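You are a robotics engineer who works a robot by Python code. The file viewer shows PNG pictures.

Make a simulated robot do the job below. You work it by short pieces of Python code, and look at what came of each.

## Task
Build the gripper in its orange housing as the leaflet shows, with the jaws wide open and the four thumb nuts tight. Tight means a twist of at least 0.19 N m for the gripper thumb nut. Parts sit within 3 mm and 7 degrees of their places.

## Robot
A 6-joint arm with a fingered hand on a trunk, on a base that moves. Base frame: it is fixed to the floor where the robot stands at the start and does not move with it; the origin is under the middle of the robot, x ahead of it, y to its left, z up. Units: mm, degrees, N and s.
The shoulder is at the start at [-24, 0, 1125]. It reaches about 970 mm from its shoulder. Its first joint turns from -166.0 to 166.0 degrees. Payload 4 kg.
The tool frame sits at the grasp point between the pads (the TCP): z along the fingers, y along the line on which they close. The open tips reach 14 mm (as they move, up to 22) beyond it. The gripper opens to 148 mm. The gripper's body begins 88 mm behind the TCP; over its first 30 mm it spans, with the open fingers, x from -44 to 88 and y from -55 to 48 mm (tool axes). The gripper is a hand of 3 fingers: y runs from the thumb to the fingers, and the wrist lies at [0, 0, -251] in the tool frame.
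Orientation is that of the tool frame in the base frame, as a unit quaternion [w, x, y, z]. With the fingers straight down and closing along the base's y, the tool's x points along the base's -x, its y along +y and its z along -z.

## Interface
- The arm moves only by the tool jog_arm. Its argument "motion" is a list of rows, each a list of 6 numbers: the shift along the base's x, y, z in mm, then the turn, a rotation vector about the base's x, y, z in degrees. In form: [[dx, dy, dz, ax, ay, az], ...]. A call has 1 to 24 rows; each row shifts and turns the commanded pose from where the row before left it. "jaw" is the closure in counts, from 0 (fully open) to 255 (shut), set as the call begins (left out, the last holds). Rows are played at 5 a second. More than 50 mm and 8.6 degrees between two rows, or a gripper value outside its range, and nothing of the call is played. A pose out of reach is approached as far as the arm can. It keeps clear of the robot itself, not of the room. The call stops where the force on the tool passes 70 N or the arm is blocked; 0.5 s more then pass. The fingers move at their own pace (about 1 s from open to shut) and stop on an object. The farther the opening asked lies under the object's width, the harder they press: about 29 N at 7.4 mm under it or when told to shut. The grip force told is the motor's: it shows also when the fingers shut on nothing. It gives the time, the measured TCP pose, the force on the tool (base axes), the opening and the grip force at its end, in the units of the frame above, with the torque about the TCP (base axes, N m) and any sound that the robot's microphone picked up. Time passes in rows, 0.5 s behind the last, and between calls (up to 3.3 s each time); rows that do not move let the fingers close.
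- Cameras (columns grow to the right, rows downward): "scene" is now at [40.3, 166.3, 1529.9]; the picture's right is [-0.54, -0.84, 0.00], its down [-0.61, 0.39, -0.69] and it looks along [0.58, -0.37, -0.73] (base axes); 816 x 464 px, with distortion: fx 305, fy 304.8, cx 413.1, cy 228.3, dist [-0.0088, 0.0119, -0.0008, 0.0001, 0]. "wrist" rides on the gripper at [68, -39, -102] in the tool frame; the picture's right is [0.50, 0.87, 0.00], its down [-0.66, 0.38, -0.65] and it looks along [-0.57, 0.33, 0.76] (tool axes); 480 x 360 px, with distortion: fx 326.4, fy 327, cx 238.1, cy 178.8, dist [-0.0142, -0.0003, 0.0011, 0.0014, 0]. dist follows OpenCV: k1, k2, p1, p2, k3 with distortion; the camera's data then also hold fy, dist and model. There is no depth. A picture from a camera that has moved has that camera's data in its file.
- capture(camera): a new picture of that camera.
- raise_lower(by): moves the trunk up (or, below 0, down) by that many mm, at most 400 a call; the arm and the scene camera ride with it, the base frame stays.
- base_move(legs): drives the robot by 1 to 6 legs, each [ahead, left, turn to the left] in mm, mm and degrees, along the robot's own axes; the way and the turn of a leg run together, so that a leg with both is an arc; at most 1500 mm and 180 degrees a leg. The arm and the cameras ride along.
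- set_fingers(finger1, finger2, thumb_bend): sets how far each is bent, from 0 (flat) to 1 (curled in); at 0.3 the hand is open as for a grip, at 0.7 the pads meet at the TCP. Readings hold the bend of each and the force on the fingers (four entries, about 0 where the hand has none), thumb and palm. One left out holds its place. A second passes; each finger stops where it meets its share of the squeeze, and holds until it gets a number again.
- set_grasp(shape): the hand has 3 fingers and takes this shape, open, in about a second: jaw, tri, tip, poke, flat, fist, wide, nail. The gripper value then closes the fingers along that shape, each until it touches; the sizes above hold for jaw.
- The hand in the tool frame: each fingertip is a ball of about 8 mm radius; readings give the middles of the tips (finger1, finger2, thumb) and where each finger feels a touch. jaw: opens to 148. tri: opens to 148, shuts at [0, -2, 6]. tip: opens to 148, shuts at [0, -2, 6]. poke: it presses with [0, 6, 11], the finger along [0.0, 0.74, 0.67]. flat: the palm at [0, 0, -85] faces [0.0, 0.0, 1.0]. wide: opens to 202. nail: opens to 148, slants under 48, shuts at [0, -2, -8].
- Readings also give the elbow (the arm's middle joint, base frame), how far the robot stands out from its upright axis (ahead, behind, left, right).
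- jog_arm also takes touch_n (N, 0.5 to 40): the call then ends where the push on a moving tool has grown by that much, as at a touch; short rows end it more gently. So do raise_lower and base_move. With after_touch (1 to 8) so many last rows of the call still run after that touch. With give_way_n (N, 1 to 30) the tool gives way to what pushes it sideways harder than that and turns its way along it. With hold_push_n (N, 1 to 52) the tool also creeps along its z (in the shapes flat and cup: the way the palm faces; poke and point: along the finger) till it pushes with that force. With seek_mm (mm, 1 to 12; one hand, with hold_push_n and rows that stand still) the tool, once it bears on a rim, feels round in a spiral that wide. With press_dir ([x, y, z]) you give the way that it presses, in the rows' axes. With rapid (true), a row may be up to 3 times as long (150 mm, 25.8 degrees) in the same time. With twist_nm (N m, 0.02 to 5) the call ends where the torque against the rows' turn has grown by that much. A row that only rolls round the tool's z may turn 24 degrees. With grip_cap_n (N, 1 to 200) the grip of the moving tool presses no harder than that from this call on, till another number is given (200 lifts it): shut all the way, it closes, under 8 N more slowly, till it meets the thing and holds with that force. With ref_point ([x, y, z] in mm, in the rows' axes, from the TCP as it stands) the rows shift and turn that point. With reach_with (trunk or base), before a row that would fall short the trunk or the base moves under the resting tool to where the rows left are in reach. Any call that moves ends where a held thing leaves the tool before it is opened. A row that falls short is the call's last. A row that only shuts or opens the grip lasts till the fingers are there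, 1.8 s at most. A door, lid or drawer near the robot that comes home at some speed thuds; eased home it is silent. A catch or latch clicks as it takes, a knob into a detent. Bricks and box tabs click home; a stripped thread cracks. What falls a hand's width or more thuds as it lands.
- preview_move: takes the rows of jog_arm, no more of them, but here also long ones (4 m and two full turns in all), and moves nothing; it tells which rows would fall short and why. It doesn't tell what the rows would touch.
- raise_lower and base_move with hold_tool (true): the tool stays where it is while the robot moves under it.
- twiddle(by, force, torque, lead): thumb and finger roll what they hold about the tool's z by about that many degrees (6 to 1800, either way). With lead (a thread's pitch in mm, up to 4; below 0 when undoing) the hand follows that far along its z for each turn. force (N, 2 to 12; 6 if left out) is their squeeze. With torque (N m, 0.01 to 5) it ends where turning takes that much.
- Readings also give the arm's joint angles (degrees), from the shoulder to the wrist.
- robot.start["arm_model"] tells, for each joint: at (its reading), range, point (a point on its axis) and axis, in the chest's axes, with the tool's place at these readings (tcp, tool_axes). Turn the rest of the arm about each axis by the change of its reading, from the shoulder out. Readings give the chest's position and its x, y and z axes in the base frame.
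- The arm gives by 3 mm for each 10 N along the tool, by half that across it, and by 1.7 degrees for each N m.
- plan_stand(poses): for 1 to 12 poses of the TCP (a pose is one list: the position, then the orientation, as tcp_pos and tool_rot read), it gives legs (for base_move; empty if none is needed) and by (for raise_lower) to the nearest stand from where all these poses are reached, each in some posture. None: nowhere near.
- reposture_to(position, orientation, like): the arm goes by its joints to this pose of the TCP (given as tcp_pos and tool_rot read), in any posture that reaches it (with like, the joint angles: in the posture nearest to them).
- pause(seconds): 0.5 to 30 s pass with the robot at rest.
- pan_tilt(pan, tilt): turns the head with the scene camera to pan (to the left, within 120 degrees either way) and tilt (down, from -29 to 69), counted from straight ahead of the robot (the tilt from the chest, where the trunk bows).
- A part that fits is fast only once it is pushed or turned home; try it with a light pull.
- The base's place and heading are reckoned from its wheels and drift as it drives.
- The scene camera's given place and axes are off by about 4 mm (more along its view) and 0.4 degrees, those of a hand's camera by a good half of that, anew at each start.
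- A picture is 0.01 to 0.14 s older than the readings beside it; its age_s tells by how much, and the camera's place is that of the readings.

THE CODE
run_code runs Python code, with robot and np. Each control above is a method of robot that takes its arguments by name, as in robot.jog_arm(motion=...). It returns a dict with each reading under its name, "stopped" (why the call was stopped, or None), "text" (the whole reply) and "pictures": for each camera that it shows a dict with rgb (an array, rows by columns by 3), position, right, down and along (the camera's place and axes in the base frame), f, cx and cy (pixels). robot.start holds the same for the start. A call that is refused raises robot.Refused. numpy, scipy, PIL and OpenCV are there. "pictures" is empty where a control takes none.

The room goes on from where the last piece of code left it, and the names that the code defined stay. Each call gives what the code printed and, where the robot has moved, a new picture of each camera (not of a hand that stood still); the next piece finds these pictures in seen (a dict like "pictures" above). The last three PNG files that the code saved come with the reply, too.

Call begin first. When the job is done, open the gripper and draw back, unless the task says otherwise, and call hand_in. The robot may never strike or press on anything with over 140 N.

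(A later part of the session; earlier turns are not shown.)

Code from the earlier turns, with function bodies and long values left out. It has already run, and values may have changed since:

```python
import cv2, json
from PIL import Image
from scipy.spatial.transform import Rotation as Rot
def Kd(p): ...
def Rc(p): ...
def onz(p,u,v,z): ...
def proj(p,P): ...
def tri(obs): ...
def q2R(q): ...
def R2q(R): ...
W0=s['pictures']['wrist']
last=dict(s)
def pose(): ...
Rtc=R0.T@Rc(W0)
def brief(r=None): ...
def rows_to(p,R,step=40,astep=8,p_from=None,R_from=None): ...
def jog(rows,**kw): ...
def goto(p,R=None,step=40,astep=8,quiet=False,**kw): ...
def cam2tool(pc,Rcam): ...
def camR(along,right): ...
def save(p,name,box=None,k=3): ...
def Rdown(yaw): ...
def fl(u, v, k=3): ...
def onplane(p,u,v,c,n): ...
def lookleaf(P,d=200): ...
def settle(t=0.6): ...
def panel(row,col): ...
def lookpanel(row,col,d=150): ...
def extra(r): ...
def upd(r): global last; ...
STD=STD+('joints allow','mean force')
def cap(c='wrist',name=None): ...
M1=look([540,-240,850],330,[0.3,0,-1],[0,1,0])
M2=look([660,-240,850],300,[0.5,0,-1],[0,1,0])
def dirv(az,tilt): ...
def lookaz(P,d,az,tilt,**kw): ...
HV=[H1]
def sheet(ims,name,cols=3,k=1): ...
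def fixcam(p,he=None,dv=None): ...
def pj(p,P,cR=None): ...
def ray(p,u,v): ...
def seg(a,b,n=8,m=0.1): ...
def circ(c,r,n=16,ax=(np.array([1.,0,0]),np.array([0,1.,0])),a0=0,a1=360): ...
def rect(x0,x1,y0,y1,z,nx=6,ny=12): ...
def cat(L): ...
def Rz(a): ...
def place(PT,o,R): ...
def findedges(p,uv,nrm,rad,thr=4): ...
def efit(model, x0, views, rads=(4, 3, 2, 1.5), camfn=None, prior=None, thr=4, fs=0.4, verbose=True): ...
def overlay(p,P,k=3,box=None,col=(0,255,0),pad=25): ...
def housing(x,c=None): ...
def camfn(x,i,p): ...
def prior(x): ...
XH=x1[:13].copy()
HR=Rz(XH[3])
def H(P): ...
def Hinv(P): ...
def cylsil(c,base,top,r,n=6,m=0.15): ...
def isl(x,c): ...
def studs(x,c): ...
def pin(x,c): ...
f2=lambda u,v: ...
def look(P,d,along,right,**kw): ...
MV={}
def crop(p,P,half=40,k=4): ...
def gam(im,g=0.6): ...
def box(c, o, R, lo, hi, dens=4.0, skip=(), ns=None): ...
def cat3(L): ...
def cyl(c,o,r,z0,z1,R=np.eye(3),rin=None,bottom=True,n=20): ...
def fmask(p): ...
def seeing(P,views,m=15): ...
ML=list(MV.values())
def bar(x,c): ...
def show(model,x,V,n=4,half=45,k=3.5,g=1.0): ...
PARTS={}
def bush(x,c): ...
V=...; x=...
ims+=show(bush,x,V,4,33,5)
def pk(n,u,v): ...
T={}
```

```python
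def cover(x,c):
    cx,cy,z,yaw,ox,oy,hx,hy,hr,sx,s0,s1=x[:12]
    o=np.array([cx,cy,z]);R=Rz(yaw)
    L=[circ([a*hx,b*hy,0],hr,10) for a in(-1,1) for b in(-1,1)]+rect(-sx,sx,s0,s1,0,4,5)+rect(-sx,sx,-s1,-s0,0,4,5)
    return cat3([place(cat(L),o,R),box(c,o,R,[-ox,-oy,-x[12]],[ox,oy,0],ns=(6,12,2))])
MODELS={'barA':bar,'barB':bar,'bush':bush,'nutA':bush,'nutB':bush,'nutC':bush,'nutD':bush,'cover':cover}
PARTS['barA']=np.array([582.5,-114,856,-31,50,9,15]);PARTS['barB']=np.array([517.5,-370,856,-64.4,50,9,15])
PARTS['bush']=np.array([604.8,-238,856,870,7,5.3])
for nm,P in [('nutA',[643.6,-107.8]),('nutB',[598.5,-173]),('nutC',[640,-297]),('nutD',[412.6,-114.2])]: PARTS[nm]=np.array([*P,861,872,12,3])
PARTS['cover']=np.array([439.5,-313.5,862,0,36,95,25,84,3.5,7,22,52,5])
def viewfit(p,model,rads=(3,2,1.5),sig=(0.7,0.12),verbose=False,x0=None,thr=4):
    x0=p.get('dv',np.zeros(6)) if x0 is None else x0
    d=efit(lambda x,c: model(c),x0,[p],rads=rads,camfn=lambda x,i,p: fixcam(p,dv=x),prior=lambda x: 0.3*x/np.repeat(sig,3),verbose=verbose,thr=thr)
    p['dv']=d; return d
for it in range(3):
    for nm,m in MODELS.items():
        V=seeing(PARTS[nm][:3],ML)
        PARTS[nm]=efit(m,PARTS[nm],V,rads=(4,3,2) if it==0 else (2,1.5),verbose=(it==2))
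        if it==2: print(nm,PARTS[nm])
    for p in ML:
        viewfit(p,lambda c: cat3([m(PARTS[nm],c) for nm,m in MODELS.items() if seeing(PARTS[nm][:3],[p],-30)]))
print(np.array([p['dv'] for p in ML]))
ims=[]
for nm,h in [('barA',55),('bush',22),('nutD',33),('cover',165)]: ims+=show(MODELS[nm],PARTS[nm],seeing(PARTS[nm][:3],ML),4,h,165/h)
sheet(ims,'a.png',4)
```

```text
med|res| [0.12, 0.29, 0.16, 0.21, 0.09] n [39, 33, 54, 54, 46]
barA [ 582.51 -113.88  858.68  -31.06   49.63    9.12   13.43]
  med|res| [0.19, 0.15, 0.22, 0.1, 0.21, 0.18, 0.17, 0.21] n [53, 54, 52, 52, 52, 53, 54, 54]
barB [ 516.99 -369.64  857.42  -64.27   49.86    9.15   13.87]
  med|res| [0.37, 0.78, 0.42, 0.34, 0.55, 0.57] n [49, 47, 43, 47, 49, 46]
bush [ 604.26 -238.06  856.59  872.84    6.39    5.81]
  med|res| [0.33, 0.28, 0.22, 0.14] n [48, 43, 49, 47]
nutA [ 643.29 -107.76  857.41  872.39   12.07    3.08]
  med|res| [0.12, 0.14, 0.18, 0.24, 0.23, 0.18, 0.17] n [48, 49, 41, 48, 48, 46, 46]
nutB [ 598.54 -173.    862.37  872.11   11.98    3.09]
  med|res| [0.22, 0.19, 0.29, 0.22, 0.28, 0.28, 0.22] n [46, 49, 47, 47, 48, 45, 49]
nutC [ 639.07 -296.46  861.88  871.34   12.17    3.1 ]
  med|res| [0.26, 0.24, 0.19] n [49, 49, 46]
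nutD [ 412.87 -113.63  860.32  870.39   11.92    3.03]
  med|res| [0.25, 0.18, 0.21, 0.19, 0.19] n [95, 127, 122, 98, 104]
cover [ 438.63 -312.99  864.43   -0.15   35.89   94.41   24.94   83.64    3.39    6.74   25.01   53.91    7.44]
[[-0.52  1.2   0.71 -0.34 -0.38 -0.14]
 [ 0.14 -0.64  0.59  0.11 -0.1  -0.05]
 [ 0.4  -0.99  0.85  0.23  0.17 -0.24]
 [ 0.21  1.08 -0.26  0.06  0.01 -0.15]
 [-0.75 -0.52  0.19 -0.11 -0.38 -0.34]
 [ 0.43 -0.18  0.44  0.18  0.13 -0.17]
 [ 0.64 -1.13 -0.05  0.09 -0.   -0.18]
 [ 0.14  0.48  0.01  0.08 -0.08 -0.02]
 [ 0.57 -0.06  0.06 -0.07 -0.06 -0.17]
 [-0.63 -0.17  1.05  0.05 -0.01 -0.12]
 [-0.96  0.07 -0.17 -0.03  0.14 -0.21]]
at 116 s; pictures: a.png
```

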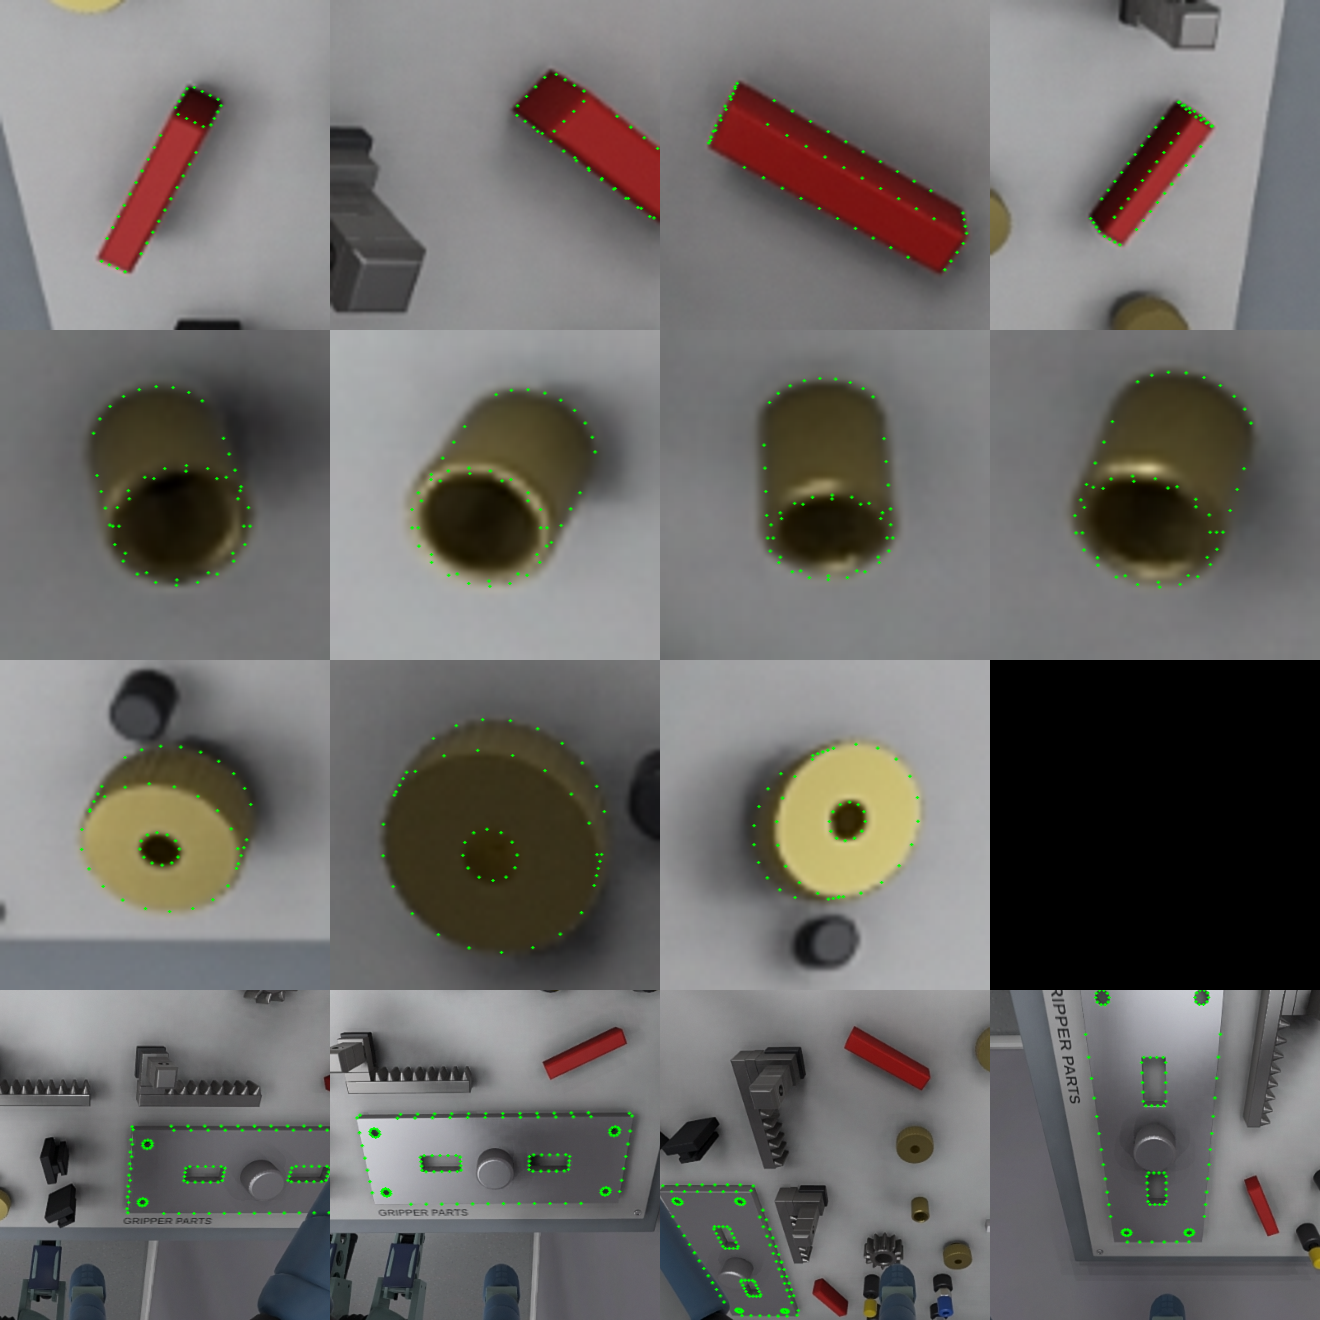

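```python
for p in HV: fmask(p)
def occl(c,P,boxes):
    # True where the sight line c->P (housing frame) is free
    ok=np.ones(len(P),bool); d=P-c
    for lo,hi in boxes:
        lo=np.array(lo)+0.3;hi=np.array(hi)-0.3
        with np.errstate(divide='ignore',invalid='ignore'):
            t1=(lo-c)/d;t2=(hi-c)/d
        tn=np.minimum(t1,t2).max(1);tf=np.maximum(t1,t2).min(1)
        ok&=~((tn<tf)&(tn<0.999)&(tf>0))
    return ok
BODY=([-35.9,-94.7,-43],[35.9,94.7,0]); MAN=([36,-62,-43],[74,62,-10])
def extra_model(x,c):
    px0,px1,py,pz,mx,my=x
    L=rect(px0,px1,-py,py,pz,8,14)
    P,T_=cat(L); cl=Hinv(c); ok=occl(cl,P,[BODY,MAN,([-19,-122,-43],[19,122,-25])])
    P2,T2=cat([seg([mx,-my,-10],[mx,my,-10],12),seg([40,my,-10],[mx,my,-10],5),seg([40,-my,-10],[mx,-my,-10],5)])
    ok2=occl(cl,P2,[BODY])
    return H(np.vstack([P,P2])),np.vstack([T_,T2])@HR.T,np.r_[ok,ok2]
XE=efit(extra_model,[-53.5,84,125,-43.5,74,62],HV,rads=(5,4,3,2,1.5));print(XE)
ims=[overlay(p,(lambda m:m[0][m[2]])(extra_model(XE,fixcam(p,dv=p['dv'])[0])),k=1,box=(0,0,480,360)) for p in (HV[0],HV[3],HV[8])]
sheet(ims,'a.png')
d=[]
for m in HV[1:]:
    c,R=fixcam(m,dv=m['dv']); d.append(np.r_[m['Rt'].T@(c-m['tcp']), np.degrees(Rot.from_matrix((m['Rt'].T@R)@Rtc.T).as_rotvec())])
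d=np.array(d);print(d.mean(0),d.std(0))
```

```text
med|res| [0.16, 0.13, 0.31, 0.17, 0.15, 0.24, 0.12, 0.07, 0.09, 0.18] n [53, 36, 42, 57, 52, 42, 48, 35, 44, 62]
[-54.7   84.48 124.53 -41.32  73.57  61.77]
[  70.39  -40.46 -102.53   -0.3    -0.47    0.04] [0.55 0.89 0.6  0.12 0.08 0.04]
at 116 s; pictures: a.png
```

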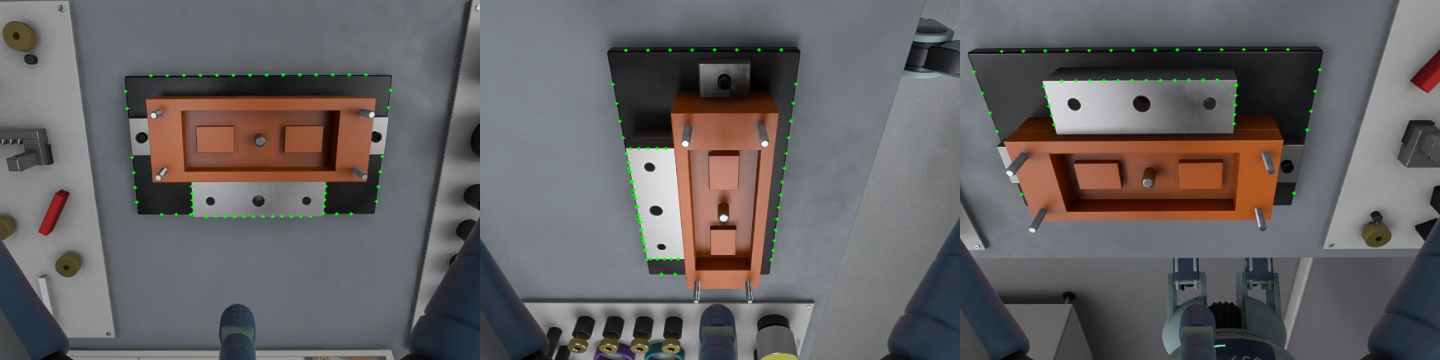

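```python
def hmodel(c):
    P,T_=housing(XH); cl=Hinv(c); ok=occl(cl,Hinv(P),[BODY])
    return cat3([(P,T_,ok),extra_model(XE,c),studs([24.87,83.75,2.8,0,-0.1],c),isl([11.56,22.63,55.44,-9.93],c)])
def fmask(p):
    # fingers: blue pads and whatever lies in the fingers' capsules
    hsv=cv2.cvtColor(p['rgb'],cv2.COLOR_RGB2HSV)
    m=((hsv[...,0]>98)&(hsv[...,0]<112)&(hsv[...,1]>95))|((hsv[...,0]>65)&(hsv[...,0]<98)&(hsv[...,1]>30)&(hsv[...,2]>50))
    m=cv2.morphologyEx(m.astype(np.uint8),cv2.MORPH_OPEN,np.ones((3,3),np.uint8))
    if p.get('op',200)<110:
        cv2.fillPoly(m,[np.array([[0,360],[0,190],[20,135],[90,130],[105,360]]),np.array([[480,360],[480,190],[460,135],[375,135],[375,360]])],1)
    p['mask']=cv2.dilate(m,np.ones((7,7),np.uint8))>0
    return p
def cap(c='wrist'):
    r=robot.capture(camera=c); p=r['pictures'][c]
    p['tcp']=np.array(last['tcp_pos'],float); p['Rt']=q2R(last['tool_rot']); p['q']=list(last['joint angles']); p['op']=last['opening']
    if c=='wrist': fmask(p)
    return p
upd(robot.set_grasp(shape='tip')); jog([[0]*6]*4,jaw=150)
goto([502,98,950],Rdown(60)); settle()
AX=[]
for i in range(7):
    if i: jog([[0,0,0,0,0,-8]]*5); settle()
    p=cap(); viewfit(p,hmodel,rads=(5,3,2,1.5),sig=(1.5,0.3)); AX.append(p); print(p['tcp'],p['q'],p['dv'])
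```

```text
t 123.4 p [500.3  97.3 949.3] z [0.001, 0.003, -1.0] y [-0.867, 0.498, 0.001] F [-0.4, 0.5, 0.7] T [-0.01, -0.02, -0.01] op 60.8 gf 0.0 stop None
[500.7  97.2 949.4] [-10.7, 28.9, 0.0, 96.0, -1.8, 47.5, -138.1] [-1.33  0.16 -0.26 -0.2   0.02  0.07]
[500.9  97.5 947.7] [-10.7, 29.2, 0.0, 95.6, -1.4, 47.9, -98.7] [ 1.06 -1.01 -0.73  0.07  0.07  0.2 ]
[500.7  97.  947.6] [-10.7, 29.2, 0.0, 95.5, -1.7, 48.0, -58.4] [-0.34 -0.14  0.35 -0.01  0.16  0.04]
[500.8  97.  947.6] [-10.7, 29.2, 0.0, 95.6, -1.7, 47.9, -18.4] [-0.21 -0.9   0.41  0.07  0.17  0.14]
[500.8  97.  947.6] [-10.7, 29.1, 0.0, 95.7, -1.7, 47.8, 21.7] [-0.    0.69  0.79  0.11  0.15  0.07]
[501.4  97.6 948.8] [-10.8, 29.0, 0.0, 95.9, -2.1, 47.5, 61.9] [ 0.11 -0.05  1.15  0.01  0.2  -0.01]
[501.5  97.5 948.9] [-10.8, 29.0, 0.0, 95.7, -2.1, 47.8, 102.1] [ 1.03  0.33 -0.26 -0.06  0.08  0.12]
at 136 s; pictures: scene, wrist
```

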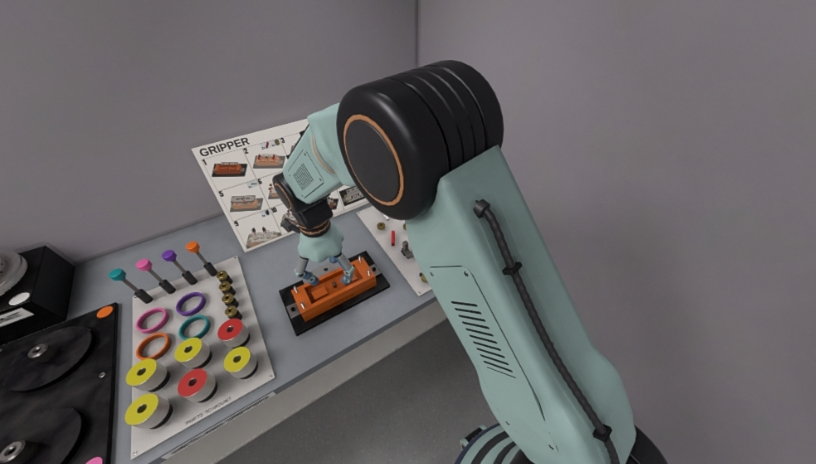

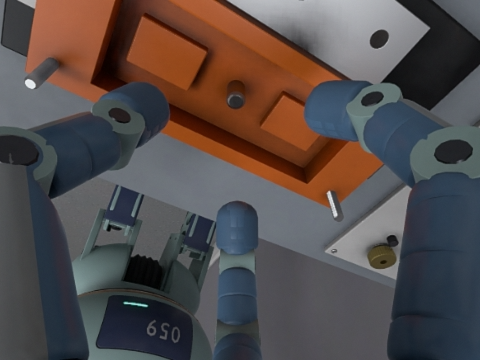

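```python
CR=[fixcam(p,dv=p['dv']) for p in AX]
zc=np.mean([R.T@np.array([0,0,-1.]) for c,R in CR],0); print('z in cam',zc, [ (R.T@np.array([0,0,-1.])).round(4).tolist() for c,R in CR])
# axis direction from relative rotations
A=np.vstack([np.c_[R,-np.eye(3)] for c,R in CR]); v=np.linalg.svd(A)[2][-1]; v/=np.linalg.norm(v[:3]); v*=np.sign(v[2]); print('axis cam',v[:3].round(4).tolist(),'world',v[3:].round(4).tolist())
ax=v[:3]
# point on axis with z given by mean reading
zt=np.mean([p['tcp'][2] for p in AX])
A=np.vstack([np.c_[R,-np.eye(3)] for c,R in CR]+[np.array([[0,0,0,0,0,100.]])]); b=np.r_[np.concatenate([-c for c,R in CR]),100*zt]
so=np.linalg.lstsq(A,b,rcond=None)[0]; print(so); print(np.array([c+R@so[:3] for c,R in CR]))
print('from HV',-(Rot.from_rotvec(np.radians([-0.3,-0.47,0.04])).as_matrix()@Rtc).T@np.array([70.39,-40.46,-102.53]))
tc=so[:3].copy()
def toolof(p):
    c,R=fixcam(p,dv=p.get('dv')); return c+R@tc, R@Rct
Rct=Rot.from_matrix([R.T@p['Rt'] for (c,R),p in zip(CR,AX)]).mean().as_matrix()
print(Rct[:,2].round(4).tolist())
prev=toolof(AX[-1])[0]
for d in [(1,0,0),(0.5,0,0),(-0.5,0,0),(-1,0,0),(0,1,0),(0,0.3,0),(0,-1.3,0),(0,0,-2),(0,0,-10),(0,0,12),(0,0,0)]:
    jog([[*d,0,0,0]]);settle(); p=cap(); viewfit(p,hmodel,rads=(5,3,2,1.5),sig=(1.5,0.3)); t,R=toolof(p); print(d,t-prev,t,p['tcp'],R[:,2].round(4).tolist()); prev=t
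```

```text
z in cam [-0.   -0.66  0.75] [[-0.0011, -0.6601, 0.7512], [-0.0122, -0.6624, 0.749], [-0.0051, -0.6563, 0.7545], [-0.003, -0.6552, 0.7555], [-0.001, -0.6563, 0.7545], [-0.005, -0.6612, 0.7502], [-0.0043, -0.6616, 0.7498]]
axis cam [-0.0045, -0.6596, 0.7516] world [-0.0025, 0.0014, -1.0]
[ -0.84  -7.48 130.81 500.86  97.3  948.23]
[[500.48  97.21 948.51]
 [501.28  97.47 948.  ]
 [500.84  97.24 947.93]
 [500.78  97.21 948.07]
 [500.75  97.38 948.07]
 [500.84  97.25 948.45]
 [501.07  97.33 948.58]]
from HV [ -0.42  -6.82 130.6 ]
[-0.0028, -0.6598, 0.7514]
(1, 0, 0) [ 0.   -0.02  0.01] [501.08  97.31 948.58] [501.5  97.5 948.9] [-0.0016, -0.0023, -1.0]
(0.5, 0, 0) [1.36 0.28 0.  ] [502.44  97.59 948.58] [502.8  97.6 949.1] [-0.0014, -0.0019, -1.0]
(-0.5, 0, 0) [-0.01 -0.01  0.01] [502.42  97.58 948.6 ] [502.8  97.6 949.1] [-0.0011, -0.0019, -1.0]
(-1, 0, 0) [-1.36 -0.31  0.02] [501.07  97.27 948.61] [502.2  98.3 948.6] [-0.0013, -0.0021, -1.0]
(0, 1, 0) [-0.29  1.37  0.02] [500.78  98.64 948.64] [500.3  98.7 948.7] [-0.0012, -0.0018, -1.0]
(0, 0.3, 0) [ 0.01 -0.01 -0.  ] [500.79  98.63 948.64] [500.3  98.7 948.7] [-0.0013, -0.0016, -1.0]
(0, -1.3, 0) [ 0.33 -1.34 -0.03] [501.12  97.29 948.61] [501.8  98.  949.3] [-0.0017, -0.0024, -1.0]
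(0, 0, -2) [-0.03  0.   -1.98] [501.09  97.29 946.62] [501.9  97.2 947.7] [-0.0017, -0.0023, -1.0]
(0, 0, -10) [ -0.09   0.03 -10.04] [500.99  97.31 936.58] [501.6  97.7 937.4] [-0.0019, -0.0021, -1.0]
(0, 0, 12) [ 0.31 -0.04 11.99] [501.3   97.27 948.57] [503.1  97.2 949.3] [-0.0014, -0.0021, -1.0]
(0, 0, 0) [-0.05  0.   -0.03] [501.25  97.27 948.54] [503.   97.2 949.3] [-0.0014, -0.0025, -1.0]
at 147 s; pictures: scene, wrist
```

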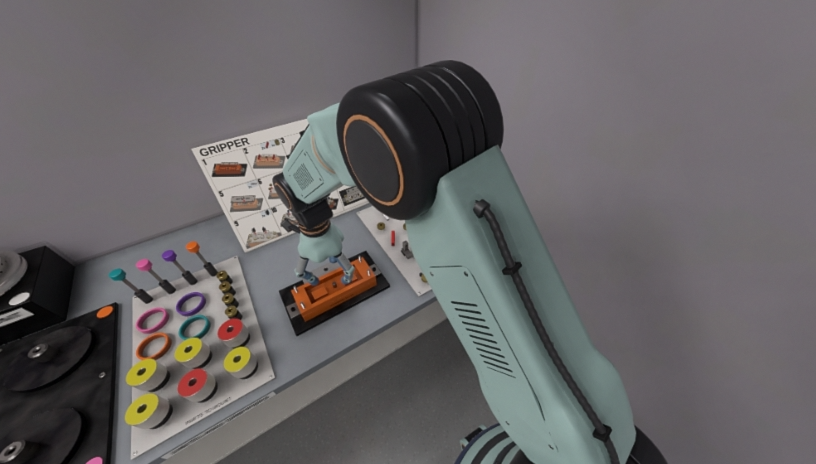

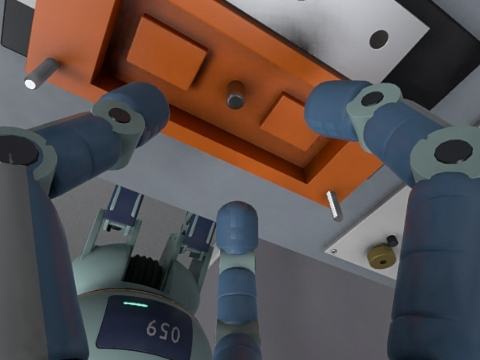

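```python
def hloc(rads=(5,3,2,1.5),model=None):
    p=cap(); viewfit(p,model or hmodel,rads=rads,sig=(1.5,0.3)); p['t'],p['R']=toolof(p); return p
for d in [(0,0,0),(0,0,0),(0.3,0,0),(0.3,0,0),(-0.3,0,0),(0,0.3,0),(0,0.3,0),(0,-0.3,0),(0,0,0.3),(-0.5,-0.5,-0.3)]:
    jog([[d[0],d[1],4,0,0,0],[0]*6,[0,0,-4+d[2],0,0,0]]);settle(); p=hloc(); t=p['t']; print(d,t-prev,t,p['tcp'],p['R'][:,2].round(4).tolist()); prev=t
for a in [(0.3,0,0),(0.3,0,0),(0,0.3,0),(-0.6,-0.3,0)]:
    jog([[0,0,4,*a],[0]*6,[0,0,-4,0,0,0]]);settle(); p=hloc(); t=p['t']; print(a,t-prev,t,p['R'][:,2].round(4).tolist()); prev=t
```

```text
(0, 0, 0) [0.01 0.   0.14] [501.26  97.27 948.69] [503.   97.2 949.5] [-0.0015, -0.0025, -1.0]
(0, 0, 0) [-0.52  0.26 -0.25] [500.73  97.54 948.44] [502.5  97.4 949.2] [-0.0013, -0.0029, -1.0]
(0.3, 0, 0) [ 0.03 -0.02  0.1 ] [500.76  97.52 948.54] [502.5  97.4 949.3] [-0.0015, -0.0023, -1.0]
(0.3, 0, 0) [ 0.84 -0.56  0.09] [501.61  96.97 948.63] [502.6  96.2 949.6] [-0.001, -0.0021, -1.0]
(-0.3, 0, 0) [-0.02  0.07  0.04] [501.59  97.04 948.67] [502.6  96.3 949.7] [-0.0014, -0.0022, -1.0]
(0, 0.3, 0) [-0.6   1.06 -0.54] [500.99  98.1  948.13] [502.1  98.5 949.4] [-0.0011, -0.0021, -1.0]
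(0, 0.3, 0) [ 0.08 -0.02  0.04] [501.07  98.07 948.17] [502.1  98.5 949.4] [-0.0013, -0.0019, -1.0]
(0, -0.3, 0) [-0.   -0.01  0.11] [501.07  98.07 948.28] [502.1  98.5 949.5] [-0.0012, -0.0018, -1.0]
(0, 0, 0.3) [-0.01  0.01  0.03] [501.06  98.07 948.31] [502.1  98.5 949.6] [-0.0011, -0.0018, -1.0]
(-0.5, -0.5, -0.3) [-0.28 -0.79  0.1 ] [500.78  97.28 948.41] [500.7  96.9 948.3] [-0.0018, -0.0024, -1.0]
(0.3, 0, 0) [ 0.16  0.38 -0.67] [500.94  97.66 947.74] [0.0032, 0.0057, -1.0]
(0.3, 0, 0) [0.06 0.02 0.06] [501.    97.68 947.8 ] [0.0029, 0.0057, -1.0]
(0, 0.3, 0) [ 0.07 -0.56 -0.06] [501.08  97.12 947.74] [-0.0043, 0.0099, -0.9999]
(-0.6, -0.3, 0) [-0.47  0.17  0.6 ] [500.61  97.3  948.34] [-0.0019, -0.0025, -1.0]
at 168 s; pictures: scene, wrist
```

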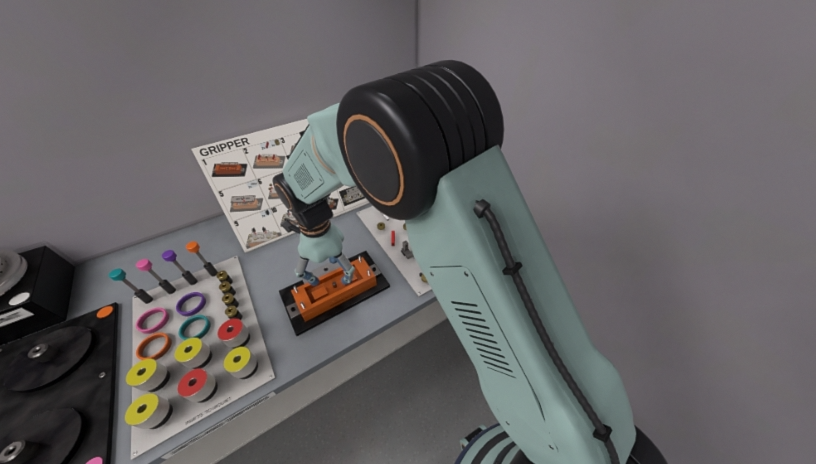

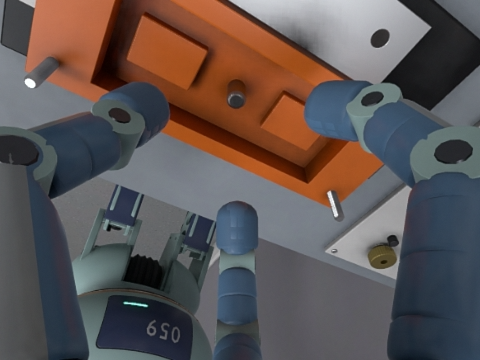

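```python
for D in [(4,4,4),(-3,3,0)]:
  cum=np.zeros(3)
  for d in [(0,0,0),(0,0,0),(0.3,0,0),(0.3,0,0),(-0.3,0,0),(0,0.3,0),(0,0.3,0),(0,-0.3,0),(-0.3,-0.3,0)]:
    cum+=d
    jog([[*(np.array(D)+d),0,0,0],[0]*6,[0]*6,[*(-np.array(D,float)),0,0,0]]);settle(); p=hloc(); t=p['t']; print(D,cum,t-cum,p['R'][:,2].round(4).tolist()); prev=t
```

```text
(4, 4, 4) [0. 0. 0.] [500.73  97.48 948.68] [-0.0019, -0.0026, -1.0]
(4, 4, 4) [0. 0. 0.] [500.48  97.46 949.23] [-0.0018, -0.003, -1.0]
(4, 4, 4) [0.3 0.  0. ] [500.94  97.42 948.56] [-0.0015, -0.0028, -1.0]
(4, 4, 4) [0.6 0.  0. ] [500.55  97.53 948.51] [-0.0013, -0.0025, -1.0]
(4, 4, 4) [0.3 0.  0. ] [500.84  96.93 948.46] [-0.0017, -0.0026, -1.0]
(4, 4, 4) [0.3 0.3 0. ] [500.79  97.41 948.56] [-0.0017, -0.0029, -1.0]
(4, 4, 4) [0.3 0.6 0. ] [501.06  97.51 948.26] [-0.0015, -0.002, -1.0]
(4, 4, 4) [0.3 0.3 0. ] [500.9   97.47 948.51] [-0.0014, -0.002, -1.0]
(4, 4, 4) [0. 0. 0.] [501.27  97.55 947.93] [-0.0017, -0.0019, -1.0]
(-3, 3, 0) [0. 0. 0.] [500.76  97.41 947.72] [-0.0014, -0.0027, -1.0]
(-3, 3, 0) [0. 0. 0.] [500.93  97.4  948.46] [-0.0017, -0.0023, -1.0]
(-3, 3, 0) [0.3 0.  0. ] [500.59  97.42 948.43] [-0.0018, -0.0022, -1.0]
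(-3, 3, 0) [0.6 0.  0. ] [500.67  97.25 948.18] [-0.0018, -0.0024, -1.0]
(-3, 3, 0) [0.3 0.  0. ] [500.73  97.49 948.17] [-0.0013, -0.0024, -1.0]
(-3, 3, 0) [0.3 0.3 0. ] [500.69  97.74 948.26] [-0.0012, -0.0021, -1.0]
(-3, 3, 0) [0.3 0.6 0. ] [500.47  97.55 948.36] [-0.0021, -0.0022, -1.0]
(-3, 3, 0) [0.3 0.3 0. ] [500.92  97.59 948.18] [-0.0015, -0.0026, -1.0]
(-3, 3, 0) [0. 0. 0.] [501.06  98.06 948.32] [-0.0017, -0.0021, -1.0]
at 200 s; pictures: scene, wrist
```

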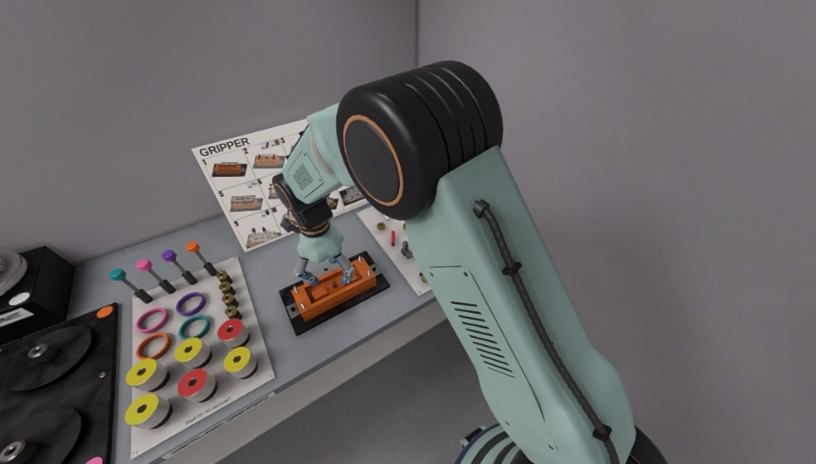

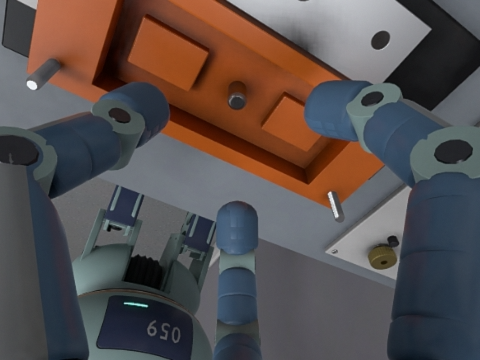

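```python
def ray_tool(u,v):
    K,d=Kd(W0); x=cv2.undistortPoints(np.array([[[u,v]]],float),K,d)[0,0]
    r=Rct.T@np.array([x[0],x[1],1.]); return -Rct.T@tc, r/np.linalg.norm(r)
print('cam in tool',-Rct.T@tc)
e1=np.array([np.cos(np.radians(30)),0.5,0]); n1=np.array([0.5,-np.cos(np.radians(30)),0])
for nm,uv,off in [('tip190 DIP',(339,111),10),('tip190 PIP',(416,156),12),('tip230 DIP',(307,125),10),('tip230 PIP',(377,165),12),('nail190 DIP',(361,113),10),('nail190 PIP',(468,151),12),('nail230 DIP',(323,129),10),('nail230 PIP',(427,155),12)]:
    o,r=ray_tool(*uv); P=o+r*(off-o@n1)/(r@n1); print(nm,round(P@e1,1),round(P[2],1))
upd(robot.set_grasp(shape='nail')); jog([[0,0,10,0,0,0]]*4,jaw=225); settle(1); a=cap()
upd(robot.set_grasp(shape='tip')); jog([[0]*6]*4,jaw=225); settle(1); b=cap()
save(np.vstack([gam(a['rgb'][90:230,130:350],0.7),gam(b['rgb'][90:230,130:350],0.7)]),'a.png',k=4)
```

```text
cam in tool [  70.13  -39.91 -103.24]
tip190 DIP 42.7 -13.8
tip190 PIP 53.2 -45.9
tip230 DIP 32.1 -13.5
tip230 PIP 45.1 -44.1
nail190 DIP 47.9 -19.6
nail190 PIP 61.8 -49.8
nail230 DIP 36.4 -19.1
nail230 PIP 55.1 -46.8
at 209 s; pictures: scene, wrist, a.png
```

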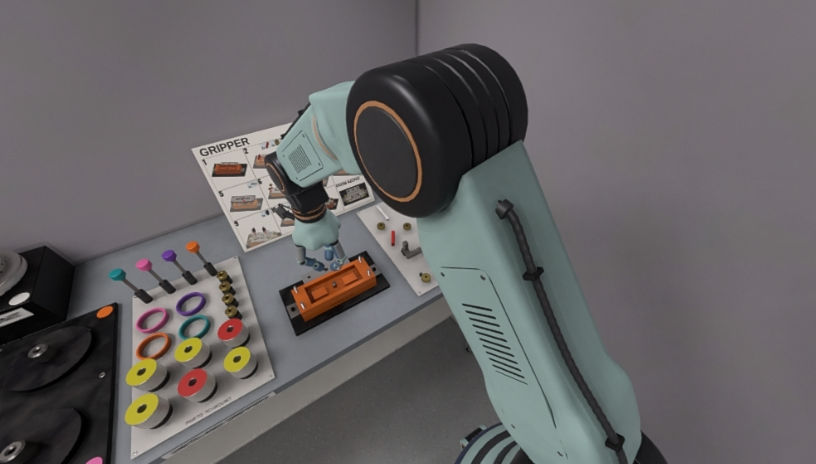

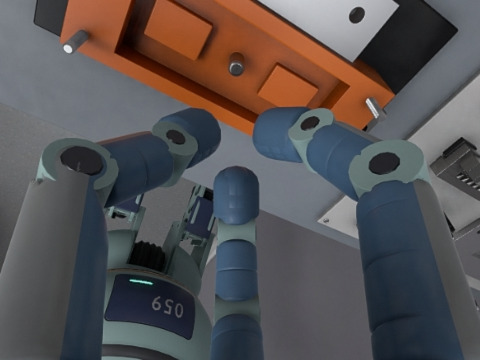

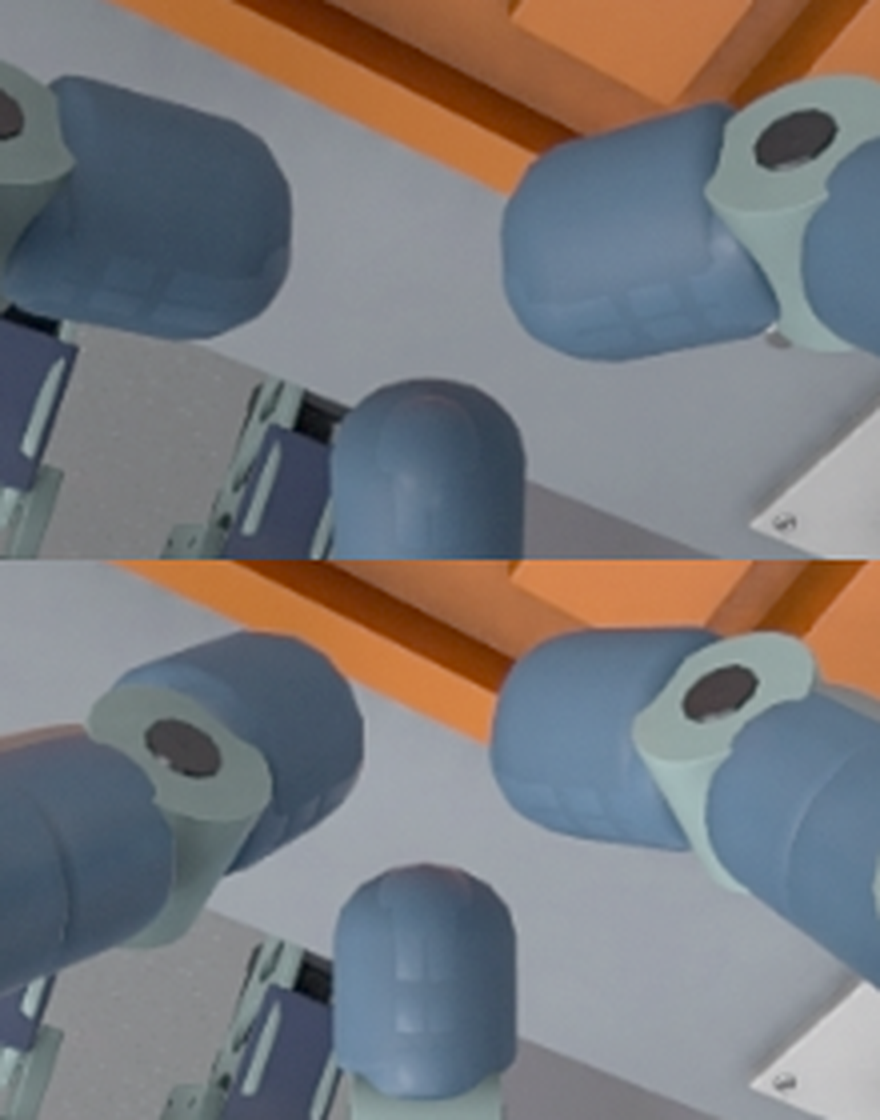

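```python
def mf(t=1.0):
    r=upd(robot.pause(seconds=t)); return np.array(r['mean force'])
def rv(Ra,Rb): return np.degrees(Rot.from_matrix(Ra@Rb.T).as_rotvec())
def nudge(d,a=(0,0,0),D=(2.5,2.5,2.5)):
    D=np.array(D,float); r=jog([[*map(float,D+d),*map(float,a)],[0]*6,[*map(float,-D),0,0,0]]); settle(); return r
jog([[0]*6],jaw=235)
goto(H([0,-80,45]),Rdown(0),quiet=True); settle()
p=hloc(); print(Hinv(p['t']),rv(Rdown(0),p['R']))
nudge(H([0,-80,22])-p['t'],rv(Rdown(0),p['R'])); p=hloc(); print(Hinv(p['t']),rv(Rdown(0),p['R']),mf())
for i in range(14):
    jog([[0,0,-1,0,0,0]]); F=mf(); p=hloc(); print(Hinv(p['t']),Hinv(p['tcp']),F,last['finger forces'],[f[2] for f in last['fingertips']])
    if F[2]>3: break
jog([[0,0,20,0,0,0]])
```

```text
[ -0.67 -79.42  46.2 ] [-0.05  0.28  0.11]
[  0.16 -80.09  21.7 ] [ 0.09 -0.41  0.11] [0.01 0.3  0.12]
[  0.15 -80.16  21.76] [  0.51 -81.31  21.86] [-0.14  0.2   0.15] [0.1, 0.0, 0.0, 0.0, 0.0, 0.1] [5.7, 6.2, 5.9]
[ -0.44 -79.8   20.09] [  1.01 -79.61  20.06] [ 0.15 -0.25  0.34] [0.0, 0.0, 0.1, 0.0, 0.0, 0.0] [5.7, 6.2, 5.9]
[ -0.44 -79.75  19.15] [  0.31 -81.01  19.86] [-0.18  0.28 -0.11] [0.0, 0.0, 0.1, 0.0, 0.0, 0.0] [5.7, 6.2, 5.9]
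[ -0.45 -79.83  18.56] [  0.01 -79.91  17.46] [-0.05 -0.28  0.11] [0.0, 0.0, 0.1, 0.1, 0.0, 0.0] [5.7, 6.2, 5.9]
[ -0.43 -79.79  17.6 ] [  0.81 -80.21  18.06] [0.27 0.18 0.04] [0.0, 0.0, 0.0, 0.0, 0.1, 0.1] [5.7, 6.2, 5.9]
[ -0.42 -79.85  16.55] [  0.21 -80.81  16.56] [ 0.09  0.3  -0.36] [0.0, 0.0, 0.1, 0.0, 0.0, 0.0] [5.7, 6.2, 5.9]
[ -0.41 -79.85  15.49] [ -0.09 -80.01  15.56] [-0.1   0.   -0.02] [0.0, 0.1, 0.0, 0.0, 0.0, 0.1] [5.7, 6.2, 5.9]
[ -0.4  -79.8   14.54] [ -0.79 -80.42  13.86] [ 0.    0.09 -0.03] [0.0, 0.0, 0.0, 0.0, 0.0, 0.1] [5.7, 6.2, 5.9]
  >> touch: [-, -, [-1.7, -15.2, 14.2]]
  >> touch: [-, -, [-2.0, -15.6, 14.6]]
[ -0.39 -79.88  13.62] [  0.81 -80.51  14.06] [ 0.04 -0.62  2.26] [0.0, 0.2, 0.1, 0.1, 1.5, 0.0] [5.7, 6.2, 5.9]
  >> touch: [-, [-10.4, 6.1, 15.3], [-2.1, -15.3, 15.1]]
  >> touch: [-, [-9.8, 6.1, 14.5], -]
[ -0.37 -79.6   13.74] [  0.91 -80.31  14.16] [0.09 0.25 3.12] [0.0, 3.1, 0.0, 0.1, 0.4, 0.0] [5.7, 6.2, 5.9]
at 233 s; pictures: scene, wrist
```

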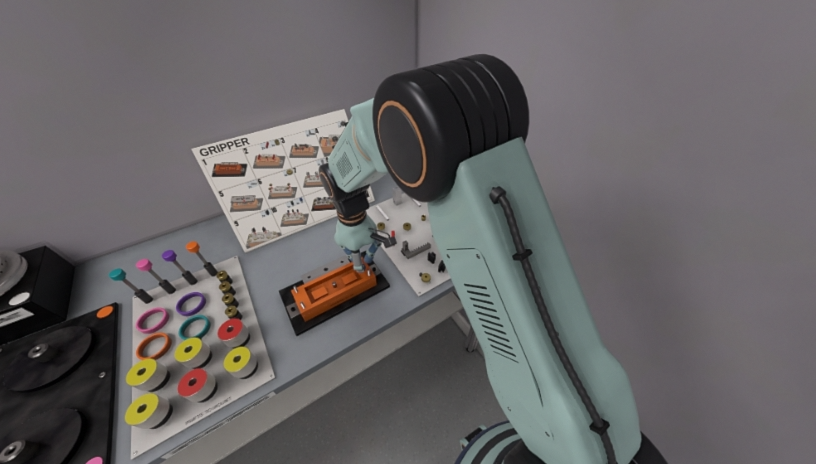

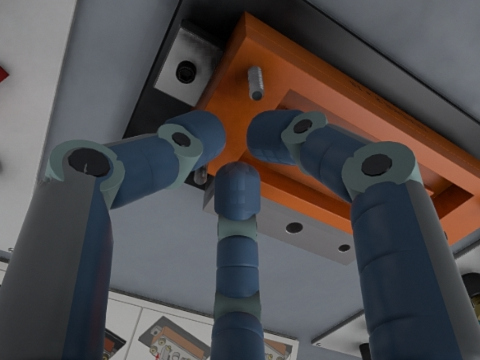

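```python
STD=STD+('touch:',)
I3=np.eye(3);Z3=np.zeros(3)
def lbar(cl): return box(cl,Z3,I3,[-24.9,-4.55,-13.9],[24.9,4.55,0],ns=(14,5,5))
def wmodel(lm,o,R):
    def f(c):
        m=lm((c-o)@R); return (m[0]@R.T+o,m[1]@R.T,m[2] if len(m)>2 else np.ones(len(m[0]),bool))
    return f
def fitpose(V,lm,o,R,sig=(3,3,1,0.3,0.3,5),rads=(5,3,2,1.5),verbose=False,thr=4):
    V=V if isinstance(V,list) else [V]; o=np.array(o,float); sig=np.array(sig,float)
    P=lambda x:(o+x[:3],Rot.from_rotvec(np.radians(x[3:])).as_matrix()@R)
    x=efit(lambda x,c: wmodel(lm,*P(x))(c),np.zeros(6),V,rads=rads,prior=lambda x:0.3*x/sig,verbose=verbose,thr=thr)
    return P(x)
def yawof(R): return float(np.degrees(np.arctan2(R[1,0],R[0,0])))
def tyaw(R): return float(np.degrees(np.arctan2(-R[0,1],R[1,1])))
def showp(p,items,name='a.png',box=(130,40,350,240),k=4,g=0.8):
    c=fixcam(p,dv=p.get('dv'))[0]; P=[]
    for f in items:
        m=f(c); Q=m[0][m[2]]; uv=pj(p,Q); ii=np.clip(uv.round().astype(int),0,[p['rgb'].shape[1]-1,p['rgb'].shape[0]-1])
        P.append(Q[~p['mask'][ii[:,1],ii[:,0]]] if 'mask' in p else Q)
    q=dict(p);q['rgb']=gam(p['rgb'],g); im=overlay(q,np.vstack(P) if P else np.array([[0,0,0.]]),k,box)
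    if name: Image.fromarray(im).save(name)
    return im
def rloc():
    p=cap(); p['t'],p['R']=toolof(p); return p
def turnto(p,yaw,quiet=True,**kw):
    # to a hand-down pose, turning the way the last joint allows (yaw from -250 to 90)
    p0,R0=pose(); y0=tyaw(R0); y0=y0-360 if y0>100 else y0
    q7=last['joint angles'][6]; q1=last['joint angles'][0]
    est=-q7-q1-88.7
    y0=y0+360*round((est-y0)/360)
    if abs(yaw-y0)>120:
        r=goto((p0+np.array(p))/2,Rdown((yaw+y0)/2),quiet=True,**kw)
    return goto(p,Rdown(yaw),quiet=quiet,**kw)
p0,_=pose(); goto([p0[0],p0[1],970],None,quiet=True)
xa=PARTS['barA']; oA=np.array([xa[0],xa[1],871.5]); RA=Rz(xa[3])
Rg=Rdown(xa[3]); off=np.array([0,-4.2,3.5])
turnto(oA-Rg@off+[0,0,70],xa[3],jaw=208)
goto(oA-Rg@off+[0,0,20],Rg,quiet=True); settle()
p=rloc(); o,R=fitpose(p,lbar,oA,RA,sig=(3,3,2,0.2,0.2,5),verbose=True)
print(o,yawof(R),'in tool',(o-p['t'])@p['R'],tyaw(p['R']),p['t'],p['tcp'])
showp(p,[wmodel(lbar,o,R)])
```

```text
med|res| [0.16] n [62]
[ 582.91 -113.54  869.9 ] -31.16820256114227 in tool [-1.22 -2.84 25.01] -30.819623491588978 [ 583.2  -110.52  894.92] [ 584.  -110.1  895.1]
at 236 s; pictures: scene, wrist, a.png
```

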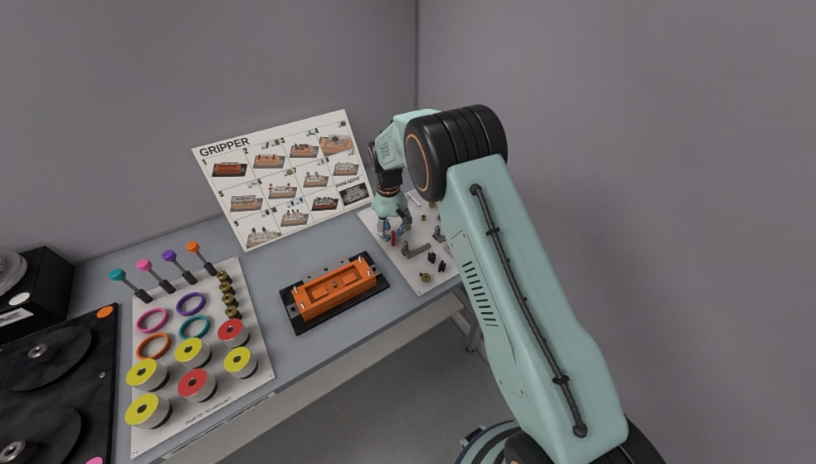

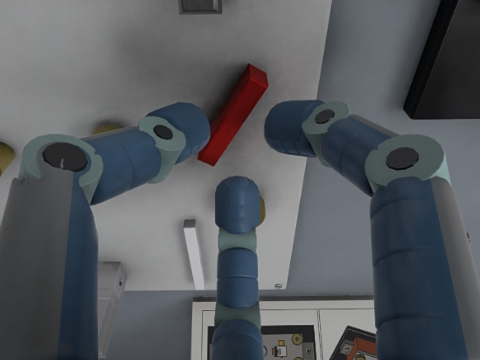

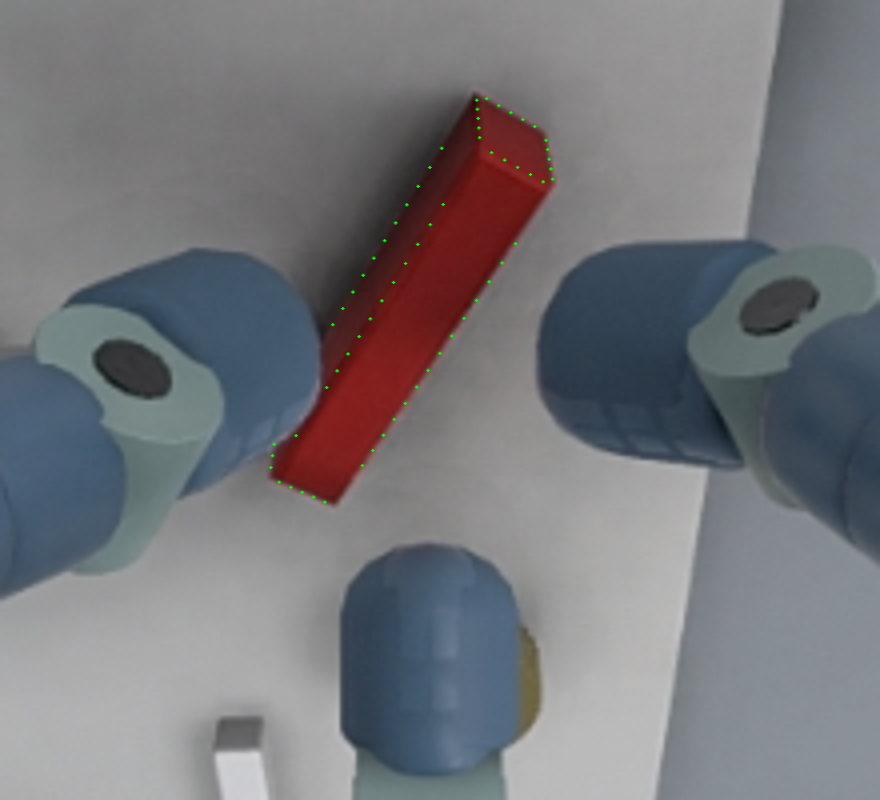

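```python
def servo_part(lm,o,R,off,yawoff=0,tol=0.35,n=5,sig=(3,3,1.5,0.2,0.2,5),useyaw=True,rads=(5,3,2,1.5),D=(2,2,2),ztol=0.6):
    # bring the hand so that the part's origin lies at off in the tool frame
    for i in range(n):
        p=rloc(); o,R=fitpose(p,lm,o,R,sig=sig,rads=rads)
        Rg=Rdown(yawof(R)+yawoff) if useyaw else Rdown(tyaw(p['R']))
        a=rv(Rg,p['R']); a=np.where(abs(a)>0.35,a,0)
        Rn=Rot.from_rotvec(np.radians(a)).as_matrix()@p['R']
        d=o-Rn@np.array(off,float)-p['t']
        print(' servo',o,round(yawof(R),1),'d',d,'a',a)
        if np.linalg.norm(d[:2])<tol and abs(d[2])<ztol and abs(a).max()<0.7: break
        if i<n-1: nudge(d,a,D)
    return p,o,R
p,oA,RA=servo_part(lbar,o,R,[0,-4.2,15.5])
r=jog([[0,0,-4,0,0,0]]*3,touch_n=3); settle(); brief()
p=rloc(); o,R=fitpose(p,lbar,oA,RA,sig=(3,3,1,0.2,0.2,5),verbose=True)
print(o,yawof(R),'in tool',(o-p['t'])@p['R'],p['tcp'])
showp(p,[wmodel(lbar,o,R)],k=3)
```

```text
servo [ 582.96 -113.52  869.82] -31.2 d [ 1.86  0.57 -9.58] a [ 0.    0.   -0.37]
 servo [ 583.21 -114.44  869.21] -31.4 d [ 0.46 -0.48  0.11] a [0.   0.41 0.  ]
 servo [ 583.79 -112.83  869.97] -31.5 d [0.2  0.17 0.4 ] a [0. 0. 0.]
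t 240.3 p [ 585.3 -110.3  874.3] z [-0.002, 0.001, -1.0] y [0.52, 0.854, -0.001] F [0.0, 0.0, -0.2] T [0.0, 0.03, 0.01] op 27.6 gf 0.1 stop None
  med|res| [0.14] n [58]
[ 582.94 -113.25  870.11] -31.088377434290457 in tool [ 0.04 -3.99  3.39] [ 585.3 -110.3  874.3]
at 240 s; pictures: scene, wrist, a.png
```

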